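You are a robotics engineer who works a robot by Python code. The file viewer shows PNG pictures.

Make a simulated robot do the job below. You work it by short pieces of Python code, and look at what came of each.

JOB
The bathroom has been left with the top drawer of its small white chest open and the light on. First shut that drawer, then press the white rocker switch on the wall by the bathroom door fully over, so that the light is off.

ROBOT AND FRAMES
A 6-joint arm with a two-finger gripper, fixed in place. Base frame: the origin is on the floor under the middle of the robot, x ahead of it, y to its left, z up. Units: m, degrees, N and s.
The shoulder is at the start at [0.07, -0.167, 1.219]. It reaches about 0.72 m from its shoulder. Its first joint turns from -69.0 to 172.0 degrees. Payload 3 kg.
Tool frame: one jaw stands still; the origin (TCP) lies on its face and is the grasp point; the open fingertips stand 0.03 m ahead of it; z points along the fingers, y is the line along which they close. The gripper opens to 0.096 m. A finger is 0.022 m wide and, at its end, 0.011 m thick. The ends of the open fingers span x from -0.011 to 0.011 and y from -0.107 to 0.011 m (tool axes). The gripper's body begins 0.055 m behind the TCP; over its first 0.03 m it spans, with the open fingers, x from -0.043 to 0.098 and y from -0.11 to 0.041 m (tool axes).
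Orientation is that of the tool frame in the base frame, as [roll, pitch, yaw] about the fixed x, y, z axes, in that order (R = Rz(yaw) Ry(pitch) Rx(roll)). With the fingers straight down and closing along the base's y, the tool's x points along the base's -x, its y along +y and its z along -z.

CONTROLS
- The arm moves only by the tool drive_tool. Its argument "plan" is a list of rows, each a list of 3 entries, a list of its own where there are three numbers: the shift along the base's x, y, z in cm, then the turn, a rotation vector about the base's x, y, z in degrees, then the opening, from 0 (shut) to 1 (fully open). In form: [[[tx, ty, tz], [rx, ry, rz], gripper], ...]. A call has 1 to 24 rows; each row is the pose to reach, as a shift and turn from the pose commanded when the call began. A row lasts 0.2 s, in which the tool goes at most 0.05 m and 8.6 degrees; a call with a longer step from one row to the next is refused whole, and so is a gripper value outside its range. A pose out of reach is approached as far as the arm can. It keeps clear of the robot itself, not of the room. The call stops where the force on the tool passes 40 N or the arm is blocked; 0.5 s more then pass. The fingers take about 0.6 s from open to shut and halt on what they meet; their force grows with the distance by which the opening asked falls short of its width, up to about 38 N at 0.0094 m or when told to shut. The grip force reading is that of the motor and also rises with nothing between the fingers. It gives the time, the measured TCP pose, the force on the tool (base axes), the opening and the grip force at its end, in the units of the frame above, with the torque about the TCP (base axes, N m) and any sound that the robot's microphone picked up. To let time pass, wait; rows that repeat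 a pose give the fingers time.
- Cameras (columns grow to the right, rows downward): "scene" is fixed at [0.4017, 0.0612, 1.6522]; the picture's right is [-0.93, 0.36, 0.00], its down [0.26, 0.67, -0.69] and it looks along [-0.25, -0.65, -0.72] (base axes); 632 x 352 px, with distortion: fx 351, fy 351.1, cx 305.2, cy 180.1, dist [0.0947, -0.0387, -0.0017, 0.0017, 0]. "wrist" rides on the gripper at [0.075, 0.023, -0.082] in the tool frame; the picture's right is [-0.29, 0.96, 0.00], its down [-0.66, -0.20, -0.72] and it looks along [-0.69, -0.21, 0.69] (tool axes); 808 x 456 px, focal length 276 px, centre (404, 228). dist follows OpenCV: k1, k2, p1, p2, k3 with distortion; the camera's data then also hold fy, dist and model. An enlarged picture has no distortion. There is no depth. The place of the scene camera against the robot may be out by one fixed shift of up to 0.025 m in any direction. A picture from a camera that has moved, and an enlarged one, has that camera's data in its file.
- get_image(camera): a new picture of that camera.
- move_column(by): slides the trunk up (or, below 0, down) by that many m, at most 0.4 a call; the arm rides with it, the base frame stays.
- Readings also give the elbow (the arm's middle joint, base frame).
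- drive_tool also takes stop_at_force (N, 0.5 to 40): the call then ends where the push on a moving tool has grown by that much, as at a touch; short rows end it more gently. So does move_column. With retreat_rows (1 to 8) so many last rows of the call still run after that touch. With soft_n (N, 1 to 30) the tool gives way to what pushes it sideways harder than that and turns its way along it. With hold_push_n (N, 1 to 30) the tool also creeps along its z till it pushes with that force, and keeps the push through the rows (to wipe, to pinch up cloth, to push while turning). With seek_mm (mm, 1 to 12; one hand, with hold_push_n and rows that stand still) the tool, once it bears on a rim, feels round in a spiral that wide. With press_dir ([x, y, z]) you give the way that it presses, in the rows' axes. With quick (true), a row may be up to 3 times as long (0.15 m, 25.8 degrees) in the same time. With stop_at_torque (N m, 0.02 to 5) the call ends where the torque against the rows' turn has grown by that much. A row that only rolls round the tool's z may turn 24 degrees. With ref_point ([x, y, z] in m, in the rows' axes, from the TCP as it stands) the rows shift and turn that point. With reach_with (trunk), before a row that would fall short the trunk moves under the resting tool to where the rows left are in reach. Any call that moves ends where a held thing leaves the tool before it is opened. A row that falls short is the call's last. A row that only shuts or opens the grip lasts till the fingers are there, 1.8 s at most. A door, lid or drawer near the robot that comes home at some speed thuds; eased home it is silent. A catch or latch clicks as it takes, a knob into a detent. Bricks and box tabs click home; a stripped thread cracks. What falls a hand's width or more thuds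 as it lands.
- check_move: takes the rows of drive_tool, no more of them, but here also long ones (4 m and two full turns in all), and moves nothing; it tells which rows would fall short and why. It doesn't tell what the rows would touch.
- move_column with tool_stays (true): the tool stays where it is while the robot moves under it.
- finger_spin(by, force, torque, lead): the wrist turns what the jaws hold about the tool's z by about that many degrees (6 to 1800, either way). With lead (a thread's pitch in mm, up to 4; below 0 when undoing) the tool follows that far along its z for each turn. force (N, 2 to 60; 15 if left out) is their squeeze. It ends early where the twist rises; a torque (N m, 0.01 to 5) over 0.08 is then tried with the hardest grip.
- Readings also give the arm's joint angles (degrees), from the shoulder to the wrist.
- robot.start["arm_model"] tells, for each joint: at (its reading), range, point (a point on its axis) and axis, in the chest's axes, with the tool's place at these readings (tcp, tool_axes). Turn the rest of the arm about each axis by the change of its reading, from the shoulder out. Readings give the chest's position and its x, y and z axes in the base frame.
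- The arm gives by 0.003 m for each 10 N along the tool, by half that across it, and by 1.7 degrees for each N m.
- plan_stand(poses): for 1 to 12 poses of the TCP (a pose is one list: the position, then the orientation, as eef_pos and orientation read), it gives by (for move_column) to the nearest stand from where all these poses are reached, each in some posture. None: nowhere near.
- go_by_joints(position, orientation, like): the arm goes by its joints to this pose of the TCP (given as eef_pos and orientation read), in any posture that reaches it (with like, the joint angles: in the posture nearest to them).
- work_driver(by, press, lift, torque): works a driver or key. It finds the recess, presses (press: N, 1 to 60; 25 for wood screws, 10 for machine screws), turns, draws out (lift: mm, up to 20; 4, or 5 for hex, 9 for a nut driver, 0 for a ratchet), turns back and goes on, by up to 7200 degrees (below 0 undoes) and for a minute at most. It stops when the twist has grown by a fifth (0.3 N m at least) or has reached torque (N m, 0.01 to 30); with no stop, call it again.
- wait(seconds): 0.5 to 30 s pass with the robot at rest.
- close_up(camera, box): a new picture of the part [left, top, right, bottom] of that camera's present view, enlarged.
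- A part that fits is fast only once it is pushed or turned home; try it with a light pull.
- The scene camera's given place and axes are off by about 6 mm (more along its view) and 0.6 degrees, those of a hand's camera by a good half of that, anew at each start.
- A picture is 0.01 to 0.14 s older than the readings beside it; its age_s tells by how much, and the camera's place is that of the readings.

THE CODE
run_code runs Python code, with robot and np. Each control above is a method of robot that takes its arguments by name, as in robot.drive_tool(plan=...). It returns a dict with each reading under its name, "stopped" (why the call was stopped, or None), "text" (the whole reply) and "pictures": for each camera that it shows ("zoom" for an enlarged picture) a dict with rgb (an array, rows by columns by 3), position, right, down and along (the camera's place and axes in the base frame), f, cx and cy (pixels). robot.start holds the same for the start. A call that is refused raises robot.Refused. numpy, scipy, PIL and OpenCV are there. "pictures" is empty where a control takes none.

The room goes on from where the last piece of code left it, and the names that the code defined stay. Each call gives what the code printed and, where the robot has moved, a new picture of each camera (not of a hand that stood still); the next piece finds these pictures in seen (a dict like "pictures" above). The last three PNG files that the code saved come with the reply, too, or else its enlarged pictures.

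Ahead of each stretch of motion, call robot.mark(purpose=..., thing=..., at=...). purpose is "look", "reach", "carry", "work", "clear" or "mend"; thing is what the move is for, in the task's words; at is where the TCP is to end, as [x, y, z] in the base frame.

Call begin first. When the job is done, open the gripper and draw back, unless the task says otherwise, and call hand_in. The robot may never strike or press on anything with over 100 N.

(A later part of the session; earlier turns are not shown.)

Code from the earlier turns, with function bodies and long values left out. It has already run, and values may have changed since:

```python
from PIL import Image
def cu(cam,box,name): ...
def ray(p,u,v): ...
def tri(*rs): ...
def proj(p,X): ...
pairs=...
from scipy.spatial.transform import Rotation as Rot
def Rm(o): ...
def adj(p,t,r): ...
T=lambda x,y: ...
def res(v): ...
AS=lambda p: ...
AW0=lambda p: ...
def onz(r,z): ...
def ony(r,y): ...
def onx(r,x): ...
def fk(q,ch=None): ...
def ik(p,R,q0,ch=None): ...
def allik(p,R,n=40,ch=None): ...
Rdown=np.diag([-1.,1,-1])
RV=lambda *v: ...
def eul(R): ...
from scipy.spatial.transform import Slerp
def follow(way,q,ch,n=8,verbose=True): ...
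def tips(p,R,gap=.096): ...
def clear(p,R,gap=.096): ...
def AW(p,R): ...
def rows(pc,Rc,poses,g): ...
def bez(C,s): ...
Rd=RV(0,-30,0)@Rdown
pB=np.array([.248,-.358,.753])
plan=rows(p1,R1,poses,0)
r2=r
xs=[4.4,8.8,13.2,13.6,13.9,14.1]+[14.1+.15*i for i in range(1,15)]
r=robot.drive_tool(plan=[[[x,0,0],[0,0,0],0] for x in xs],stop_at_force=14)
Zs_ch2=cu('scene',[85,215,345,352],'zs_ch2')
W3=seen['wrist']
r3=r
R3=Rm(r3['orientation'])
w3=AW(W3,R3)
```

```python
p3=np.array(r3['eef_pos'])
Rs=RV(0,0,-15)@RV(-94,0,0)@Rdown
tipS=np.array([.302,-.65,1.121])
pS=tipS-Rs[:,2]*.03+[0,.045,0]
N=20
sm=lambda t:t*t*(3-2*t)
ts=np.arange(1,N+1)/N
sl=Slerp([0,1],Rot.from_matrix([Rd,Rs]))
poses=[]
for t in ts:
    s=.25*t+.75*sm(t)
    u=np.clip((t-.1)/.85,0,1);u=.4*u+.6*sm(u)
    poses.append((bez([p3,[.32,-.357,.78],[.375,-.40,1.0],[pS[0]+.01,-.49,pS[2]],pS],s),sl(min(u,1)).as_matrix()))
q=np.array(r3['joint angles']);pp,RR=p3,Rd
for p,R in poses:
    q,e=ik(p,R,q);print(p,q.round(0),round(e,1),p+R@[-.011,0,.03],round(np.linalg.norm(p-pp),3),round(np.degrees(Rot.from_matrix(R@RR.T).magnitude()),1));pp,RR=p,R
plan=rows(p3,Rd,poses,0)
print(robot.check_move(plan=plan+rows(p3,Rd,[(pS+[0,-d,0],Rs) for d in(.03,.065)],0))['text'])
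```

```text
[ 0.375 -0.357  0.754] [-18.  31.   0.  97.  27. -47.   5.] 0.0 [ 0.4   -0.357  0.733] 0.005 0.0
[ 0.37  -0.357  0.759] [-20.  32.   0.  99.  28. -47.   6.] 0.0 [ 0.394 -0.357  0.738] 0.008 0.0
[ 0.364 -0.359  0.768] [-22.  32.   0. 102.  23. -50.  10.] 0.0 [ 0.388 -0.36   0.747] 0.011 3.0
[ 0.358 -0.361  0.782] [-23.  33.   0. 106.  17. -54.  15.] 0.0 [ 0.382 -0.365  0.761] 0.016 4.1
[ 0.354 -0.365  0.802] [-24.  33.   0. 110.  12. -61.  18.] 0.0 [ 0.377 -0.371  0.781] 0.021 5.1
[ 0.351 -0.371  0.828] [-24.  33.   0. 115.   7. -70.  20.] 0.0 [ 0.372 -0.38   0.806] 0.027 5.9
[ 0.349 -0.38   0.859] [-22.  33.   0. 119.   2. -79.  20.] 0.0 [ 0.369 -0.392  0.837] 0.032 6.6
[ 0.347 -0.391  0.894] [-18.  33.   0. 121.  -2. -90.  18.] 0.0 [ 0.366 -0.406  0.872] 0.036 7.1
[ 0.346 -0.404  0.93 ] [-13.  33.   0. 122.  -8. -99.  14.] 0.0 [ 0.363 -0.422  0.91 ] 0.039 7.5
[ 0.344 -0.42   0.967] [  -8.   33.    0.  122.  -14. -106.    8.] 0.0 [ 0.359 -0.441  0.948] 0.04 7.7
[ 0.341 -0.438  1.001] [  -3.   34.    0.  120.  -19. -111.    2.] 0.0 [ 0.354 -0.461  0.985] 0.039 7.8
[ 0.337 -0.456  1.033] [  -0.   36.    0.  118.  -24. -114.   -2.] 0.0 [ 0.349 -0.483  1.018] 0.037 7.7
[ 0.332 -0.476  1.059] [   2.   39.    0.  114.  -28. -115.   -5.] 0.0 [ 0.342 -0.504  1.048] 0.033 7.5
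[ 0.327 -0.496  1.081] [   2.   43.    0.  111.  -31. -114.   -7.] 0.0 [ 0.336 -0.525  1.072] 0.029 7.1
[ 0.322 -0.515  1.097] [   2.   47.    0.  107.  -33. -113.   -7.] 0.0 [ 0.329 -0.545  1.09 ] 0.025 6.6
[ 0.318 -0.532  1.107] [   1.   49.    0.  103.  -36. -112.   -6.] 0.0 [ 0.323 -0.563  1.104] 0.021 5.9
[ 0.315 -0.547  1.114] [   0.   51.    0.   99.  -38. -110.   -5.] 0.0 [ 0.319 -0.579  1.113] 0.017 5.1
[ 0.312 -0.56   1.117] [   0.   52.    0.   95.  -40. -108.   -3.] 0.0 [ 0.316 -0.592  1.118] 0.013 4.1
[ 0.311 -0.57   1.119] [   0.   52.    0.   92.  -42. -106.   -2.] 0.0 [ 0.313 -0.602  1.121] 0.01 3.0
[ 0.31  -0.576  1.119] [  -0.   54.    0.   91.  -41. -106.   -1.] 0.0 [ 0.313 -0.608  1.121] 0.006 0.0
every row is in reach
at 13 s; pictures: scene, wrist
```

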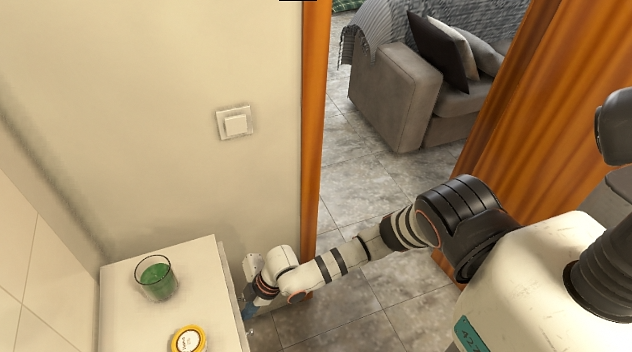

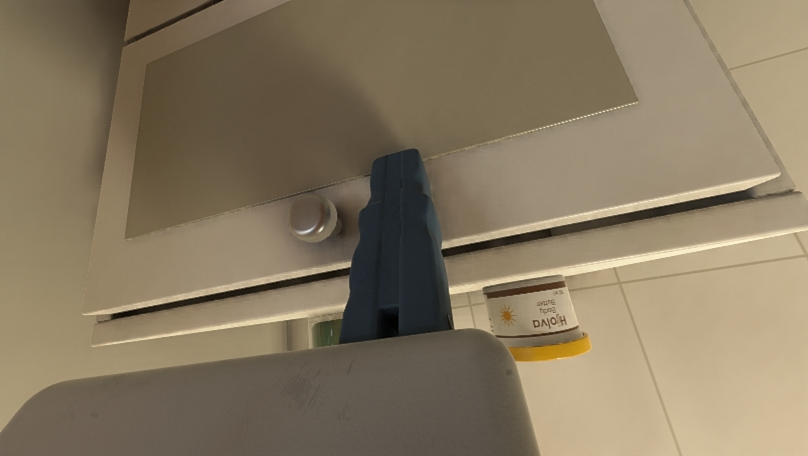

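```python
poses=[]
for t in ts:
    s=.25*t+.75*sm(t)
    u=np.clip((t-.1)/.85,0,1);u=.4*u+.6*sm(u)
    poses.append((bez([p3,[.31,-.355,.775],[.35,-.46,.96],[pS[0]+.005,-.525,pS[2]-.01],pS],s),sl(min(u,1)).as_matrix()))
q=np.array(r3['joint angles']);pp,RR=p3,Rd;ok=True
for p,R in poses:
    q,e=ik(p,R,q);kn=np.linalg.norm(tips(p,R,0)-[.385,-.402,.737],axis=1).min()
    print(p,q.round(0),round(e,1),round(kn,3),round(np.linalg.norm(p-pp),3));pp,RR=p,R
    ok&=e<.5 and q[5]>-112 and q[1]<62 and kn>.028
plan=rows(p3,Rd,poses,0)
c=robot.check_move(plan=plan)['text'];print(c,ok)
if ok and 'every row is in reach' in c:
    robot.mark(purpose='reach',thing='white rocker switch on the wall by the bathroom door',at=pS.tolist())
    r=robot.drive_tool(plan=plan);print(r['text'])
```

```text
[ 0.374 -0.357  0.753] [-18.  31.   0.  97.  27. -47.   5.] 0.0 0.037 0.005
[ 0.368 -0.358  0.758] [-21.  32.   0.  99.  28. -47.   6.] 0.0 0.034 0.008
[ 0.36  -0.36   0.765] [-23.  33.   0. 102.  23. -49.  10.] 0.0 0.03 0.011
[ 0.353 -0.365  0.778] [-25.  33.   0. 105.  17. -53.  15.] 0.0 0.032 0.015
[ 0.347 -0.373  0.795] [-26.  35.   0. 109.  12. -58.  19.] 0.0 0.044 0.02
[ 0.341 -0.384  0.818] [-27.  37.   0. 113.   8. -65.  23.] 0.0 0.063 0.026
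[ 0.338 -0.398  0.846] [-27.  40.   0. 117.   5. -73.  26.] 0.0 0.087 0.031
[ 0.335 -0.414  0.878] [-26.  44.   0. 120.   4. -82.  27.] 0.0 0.119 0.036
[ 0.333 -0.432  0.912] [-24.  48.   0. 122.   3. -91.  28.] 0.0 0.157 0.039
[ 0.33  -0.451  0.948] [-21.  52.   0. 122.   2. -99.  27.] 0.0 0.199 0.04
[ 0.328 -0.47   0.983] [ -17.   54.    0.  121.   -0. -106.   23.] 0.0 0.24 0.04
[ 0.326 -0.489  1.015] [ -13.   54.    0.  119.   -5. -110.   17.] 0.0 0.28 0.038
[ 0.323 -0.506  1.044] [  -9.   54.    0.  115.  -12. -113.   11.] 0.0 0.317 0.034
[ 0.32  -0.522  1.068] [  -6.   54.    0.  111.  -18. -113.    6.] 0.0 0.349 0.029
[ 0.317 -0.536  1.087] [  -4.   54.    0.  107.  -24. -113.    2.] 0.0 0.376 0.024
[ 0.314 -0.548  1.101] [  -3.   54.    0.  102.  -30. -111.   -0.] 0.0 0.397 0.019
[ 0.312 -0.558  1.11 ] [  -2.   54.    0.   98.  -34. -109.   -2.] 0.0 0.412 0.014
[ 0.311 -0.567  1.115] [  -1.   53.    0.   94.  -38. -107.   -2.] 0.0 0.423 0.01
[ 0.31  -0.572  1.118] [  -0.   53.    0.   91.  -42. -106.   -2.] 0.0 0.43 0.006
[ 0.31  -0.576  1.119] [  -0.   54.    0.   91.  -41. -106.   -1.] 0.0 0.433 0.004
every row is in reach False
at 13 s; pictures: scene, wrist
```

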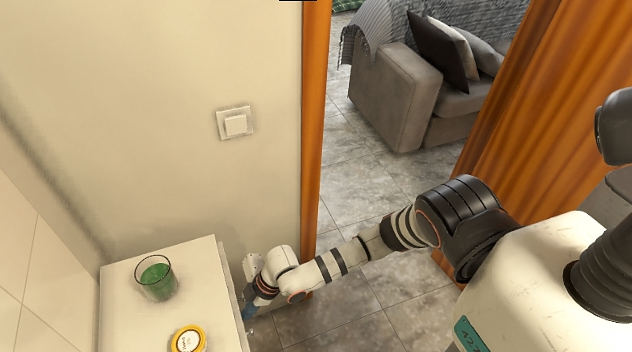

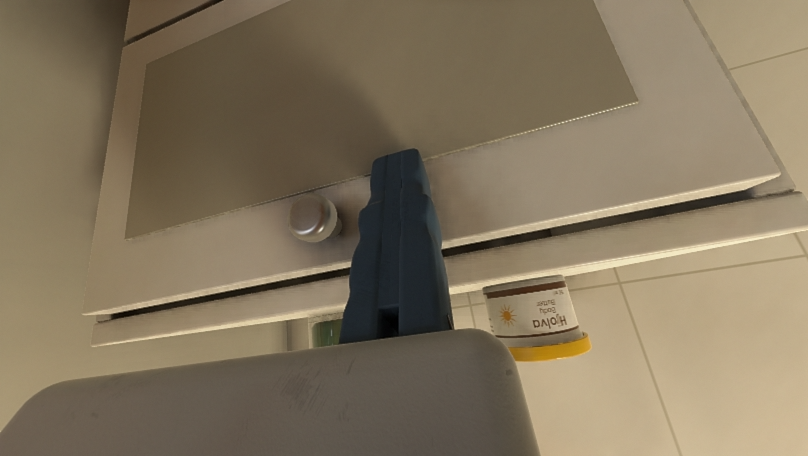

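```python
robot.mark(purpose='reach',thing='white rocker switch on the wall by the bathroom door',at=pS.tolist())
r=robot.drive_tool(plan=plan);print(r['text']);r4=r
Zw4=cu('wrist',[320,20,480,190],'zw4')
Zs4=cu('scene',[195,85,275,155],'zs4')
```

```text
clock: 18.1
eef_pos: [0.3129, -0.5769, 1.1187]
orientation: [-86.3, -0.3, 164.9]
wrist_force: [-0.2, 0.1, -0.6]
ft_torque: [0.0, 0.02, -0.02]
finger_gap: 0.0
grip_force: 27.1
joint angles: [1.0, 52.7, 0.0, 90.6, -41.7, -105.4, -2.6]
elbow: [0.096, -0.3772, 1.0599]
joints allow a turn about the tool's z of: [170.0, -170.0]
trunk travel left (down, up): [-0.797, 0.143]
chest position: [0.0011, -0.004, 1.2194]
chest axes: [[1.0, 0.0, -0.0001], [0.0, 1.0, 0.0028], [0.0001, -0.0028, 1.0]]
zw4 (456, 808, 3) {'position': array([ 0.26 , -0.48 ,  1.089]), 'right': array([ 0.264, -0.137, -0.955]), 'down': array([0.83 , 0.537, 0.152]), 'along': array([ 0.492, -0.832,  0.255]), 'f': 740.2, 'cx': 414.7, 'cy': 557.9, 'age_s': 0.044}
zs4 (351, 632, 3) {'position': array([0.402, 0.061, 1.652]), 'right': array([-0.931,  0.364,  0.   ]), 'down': array([ 0.262,  0.67 , -0.695]), 'along': array([-0.253, -0.647, -0.719]), 'f': 1774.7, 'cx': 668.2, 'cy': 476.7, 'age_s': 0.028}
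at 18 s; pictures: scene, wrist, zw4.png, zs4.png
```

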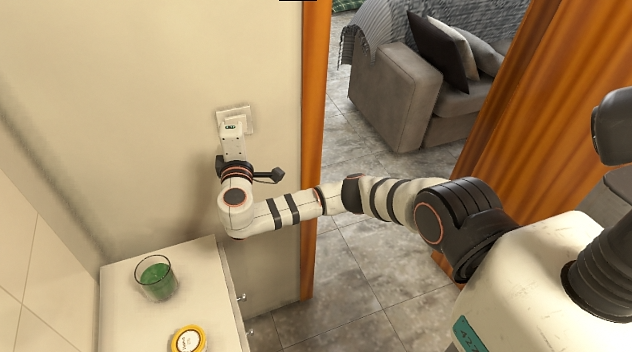

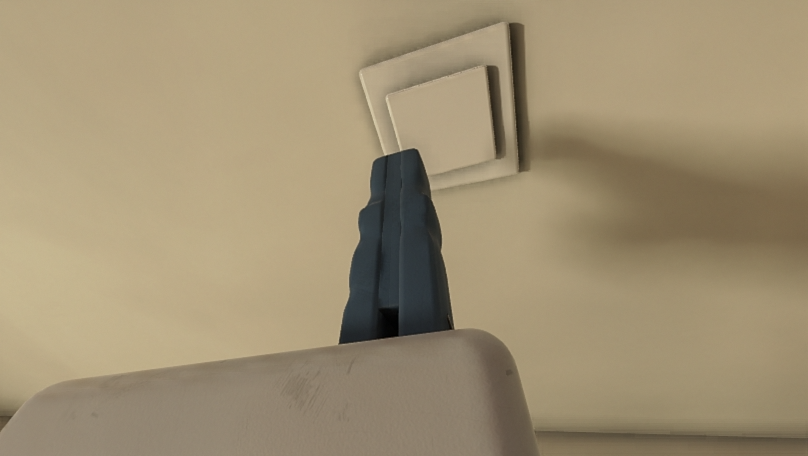

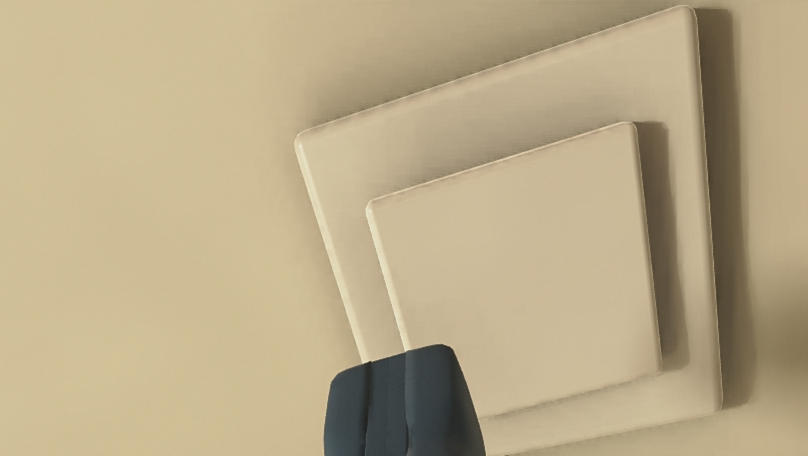

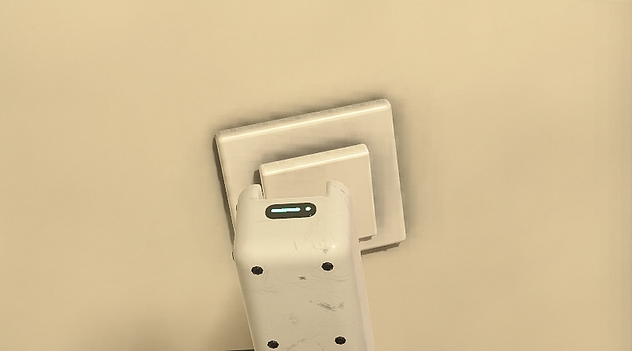

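```python
R4=Rm(r4['orientation']);p4=np.array(r4['eef_pos']);w4=AW(Zw4,R4);S4=seen['scene']
np.set_printoptions(precision=4)
for k,uv in {'plate top -x':(301,139),'plate bot -x':(692,9),'plate bot +x':(719,408),'rock top -x':(372,207),'rock bot -x':(632,126),'rock bot +x':(658,371)}.items():
    a,b=pairs[k]
    X,e=tri(ray(w4,*uv),ray(AW0(b[0]),*b[1:]),ray(AS(a[0]),*a[1:]));X2,e2=tri(ray(w4,*uv),ray(AW0(b[0]),*b[1:]))
    print(k,X,np.array(e),X2)
print(tips(p4,R4,0))
```

```text
plate top -x [ 0.2607 -0.6636  1.1397] [0.0009 0.0003 0.0011] [ 0.2601 -0.6633  1.14  ]
plate bot -x [ 0.2603 -0.6631  1.0576] [0.001  0.0007 0.0017] [ 0.2596 -0.6629  1.0584]
plate bot +x [ 0.3435 -0.6648  1.0568] [0.0017 0.0007 0.002 ] [ 0.3418 -0.6631  1.0585]
rock top -x [ 0.2762 -0.6503  1.1255] [0.0006 0.0004 0.0009] [ 0.2758 -0.6502  1.1259]
rock bot -x [ 0.2762 -0.6551  1.0715] [0.001  0.0005 0.0015] [ 0.2754 -0.6546  1.0723]
rock bot +x [ 0.3271 -0.6562  1.0712] [0.0012 0.0011 0.0018] [ 0.3257 -0.6549  1.0724]
[[ 0.3155 -0.6093  1.1096]
 [ 0.316  -0.608   1.1316]
 [ 0.2943 -0.6036  1.1097]
 [ 0.2947 -0.6023  1.1317]]
at 18 s; pictures: none, as the robot has not moved
```

```python
robot.mark(purpose='work',thing='white rocker switch on the wall by the bathroom door',at=(p4+[-.007,-.046,.004]).tolist())
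plan=[[[-.4,-1.8,.25],[0,0,0],0],[[-.7,-3.4,.4],[0,0,0],0],[[-.7,-3.7,.4],[0,0,0],0],[[-.7,-3.9,.4],[0,0,0],0]]
plan+=[[[-.7,-3.9-.12*i,.4],[0,0,0],0] for i in range(1,16)]
print(robot.check_move(plan=plan)['text'])
r=robot.drive_tool(plan=plan,stop_at_force=9);print(r['text']);r5=r
Zw5=cu('wrist',[330,40,560,280],'zw5')
```

```text
every row is in reach
clock: 22.4
eef_pos: [0.3059, -0.6221, 1.1233]
orientation: [-86.3, -0.2, 164.9]
wrist_force: [0.2, 4.1, 0.9]
ft_torque: [0.01, 0.0, 0.01]
finger_gap: 0.0
grip_force: 26.9
joint angles: [-2.2, 60.5, 0.0, 84.9, -32.3, -101.0, 3.9]
elbow: [0.0925, -0.3974, 1.0894]
joints allow a turn about the tool's z of: [160.0, -170.0]
trunk travel left (down, up): [-0.797, 0.143]
chest position: [-0.0001, -0.0018, 1.219]
chest axes: [[1.0, -0.0001, -0.0001], [0.0001, 1.0, 0.0015], [0.0001, -0.0015, 1.0]]
heard: click
stopped in row 14: the force on the tool changed by as much as was asked; the commanded pose now lies on the row's line, as far along as the tool got
zw5 (456, 808, 3) {'position': array([ 0.2529, -0.5243,  1.0938]), 'right': array([ 0.2653, -0.1378, -0.9542]), 'down': array([0.829 , 0.5379, 0.1529]), 'along': array([ 0.4922, -0.8317,  0.2569]), 'f': 524.3, 'cx': 326.1, 'cy': 357.2, 'age_s': 0.018}
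at 22 s; pictures: scene, wrist, zw5.png
```

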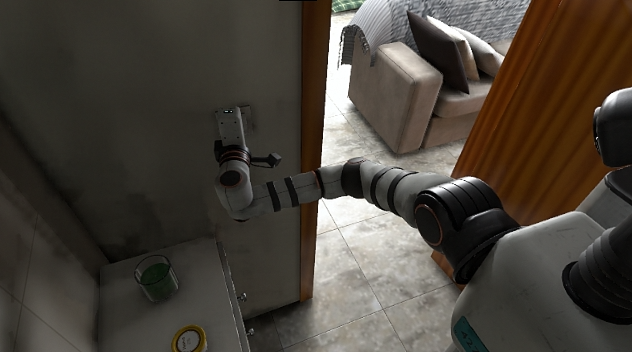

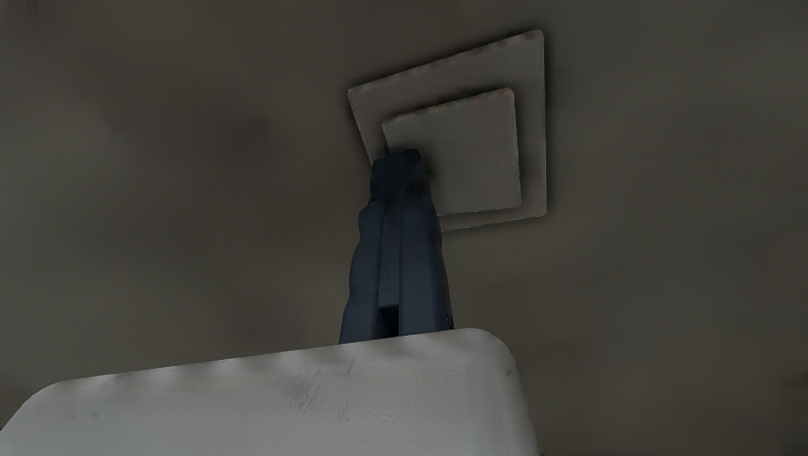

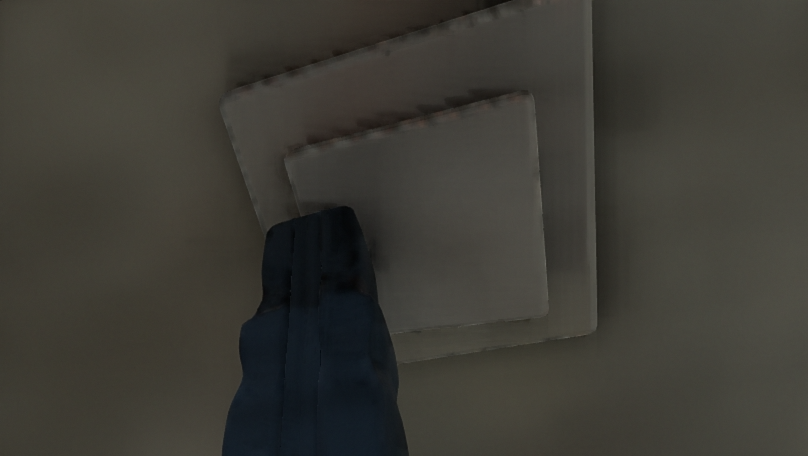

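```python
p5=np.array(r5['eef_pos'])
pE=p5+[0,.11,-.08]
ss=[.06,.18,.36,.58,.78,.93,1.]
poses=[(bez([p5,p5+[0,.07,0],pE],s),Rs) for s in ss]
q=np.array(r5['joint angles'])
for p,R in poses:
    q,e=ik(p,R,q);print(p,q.round(0),round(e,1))
plan=rows(p5,Rs,poses,[0,0,1,1,1,1,1])
c=robot.check_move(plan=plan)['text'];print(c)
if 'every row is in reach' in c:
    robot.mark(purpose='clear',thing='white rocker switch on the wall by the bathroom door',at=pE.tolist())
    r=robot.drive_tool(plan=plan);print(r['text']);r6=r
    def bright(p,n):
        a=p['rgb'].astype(float);a=np.clip(a/np.percentile(a,80)*190,0,255);Image.fromarray(a.astype('uint8')).save(n+'.png')
    Zs6=cu('scene',[205,95,265,150],'zs6');bright(Zs6,'zs6')
    Zc6=cu('scene',[85,215,345,352],'zc6');bright(Zc6,'zc6')
```

```text
[ 0.3059 -0.6138  1.123 ] [  -2.   60.    0.   86.  -33. -102.    4.] 0.0
[ 0.3059 -0.5979  1.1207] [  -3.   58.    0.   89.  -35. -104.    2.] 0.0
[ 0.3059 -0.5756  1.1129] [  -2.   54.    0.   92.  -40. -106.    0.] 0.0
[ 0.3059 -0.551   1.0964] [  -2.   48.    0.   93.  -47. -107.   -2.] 0.0
[ 0.3059 -0.5312  1.0746] [  -1.   42.    0.   93.  -53. -107.   -2.] 0.0
[ 0.3059 -0.5178  1.0541] [  -1.   37.    0.   91.  -57. -106.   -0.] 0.0
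[ 0.3059 -0.5121  1.0433] [  -1.   35.    0.   90.  -59. -105.    1.] 0.0
every row is in reach
clock: 24.2
eef_pos: [0.3071, -0.512, 1.0423]
orientation: [-86.3, -0.3, 164.8]
wrist_force: [-0.1, -0.1, 0.1]
ft_torque: [-0.02, 0.0, 0.02]
finger_gap: 0.0957
grip_force: 0.0
joint angles: [-1.2, 34.3, 0.0, 90.0, -59.4, -105.2, 0.0]
elbow: [0.0915, -0.3172, 1.003]
joints allow a turn about the tool's z of: [170.0, -170.0]
trunk travel left (down, up): [-0.797, 0.143]
chest position: [0.0005, -0.0031, 1.2198]
chest axes: [[1.0, 0.0, -0.0002], [0.0, 1.0, 0.0022], [0.0002, -0.0022, 1.0]]
zs6 (351, 632, 3) {'position': array([0.4017, 0.0612, 1.6522]), 'right': array([-0.9314,  0.3639,  0.    ]), 'down': array([ 0.2616,  0.6697, -0.695 ]), 'along': array([-0.2529, -0.6473, -0.719 ]), 'f': 2254.7, 'cx': 763.8, 'cy': 542.4, 'age_s': 0.042}
zc6 (351, 632, 3) {'position': array([0.4017, 0.0612, 1.6522]), 'right': array([-0.9314,  0.3639,  0.    ]), 'down': array([ 0.2616,  0.6697, -0.695 ]), 'along': array([-0.2529, -0.6473, -0.719 ]), 'f': 872.9, 'cx': 533.1, 'cy': -76.8, 'age_s': 0.042}
at 24 s; pictures: scene, wrist, zs6.png, zc6.png
```

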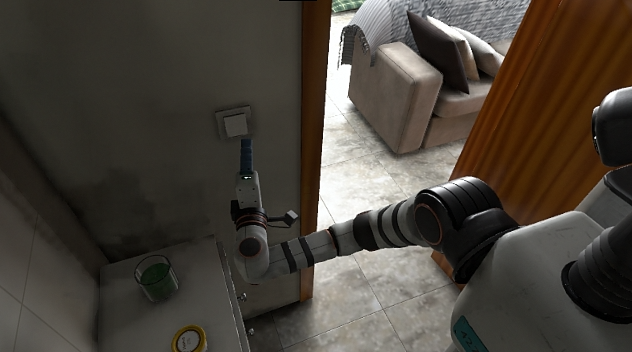

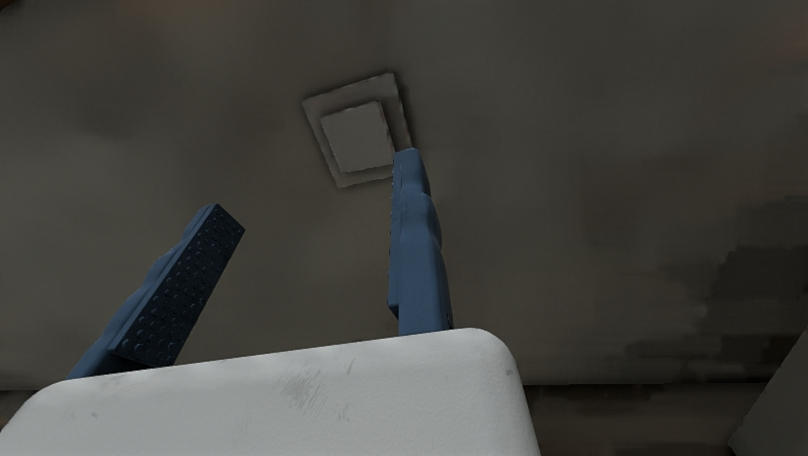

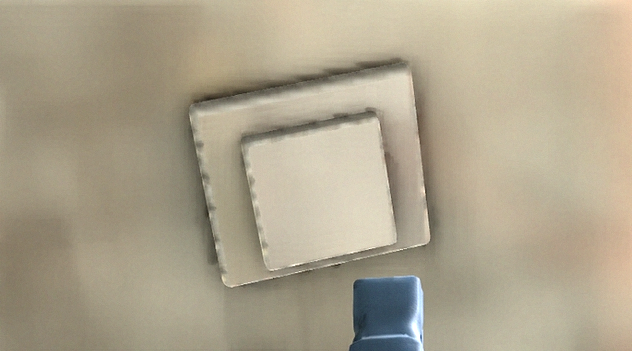

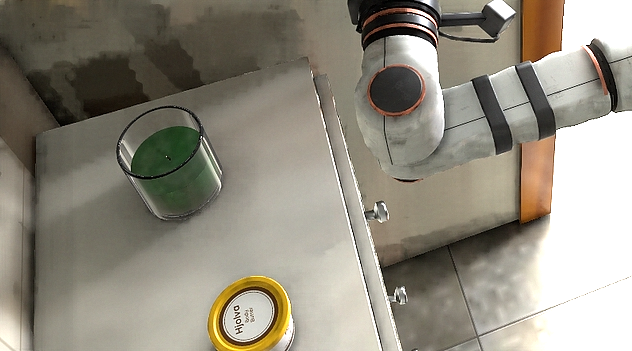

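Request:
hand_in()

```text
Handed in.
```

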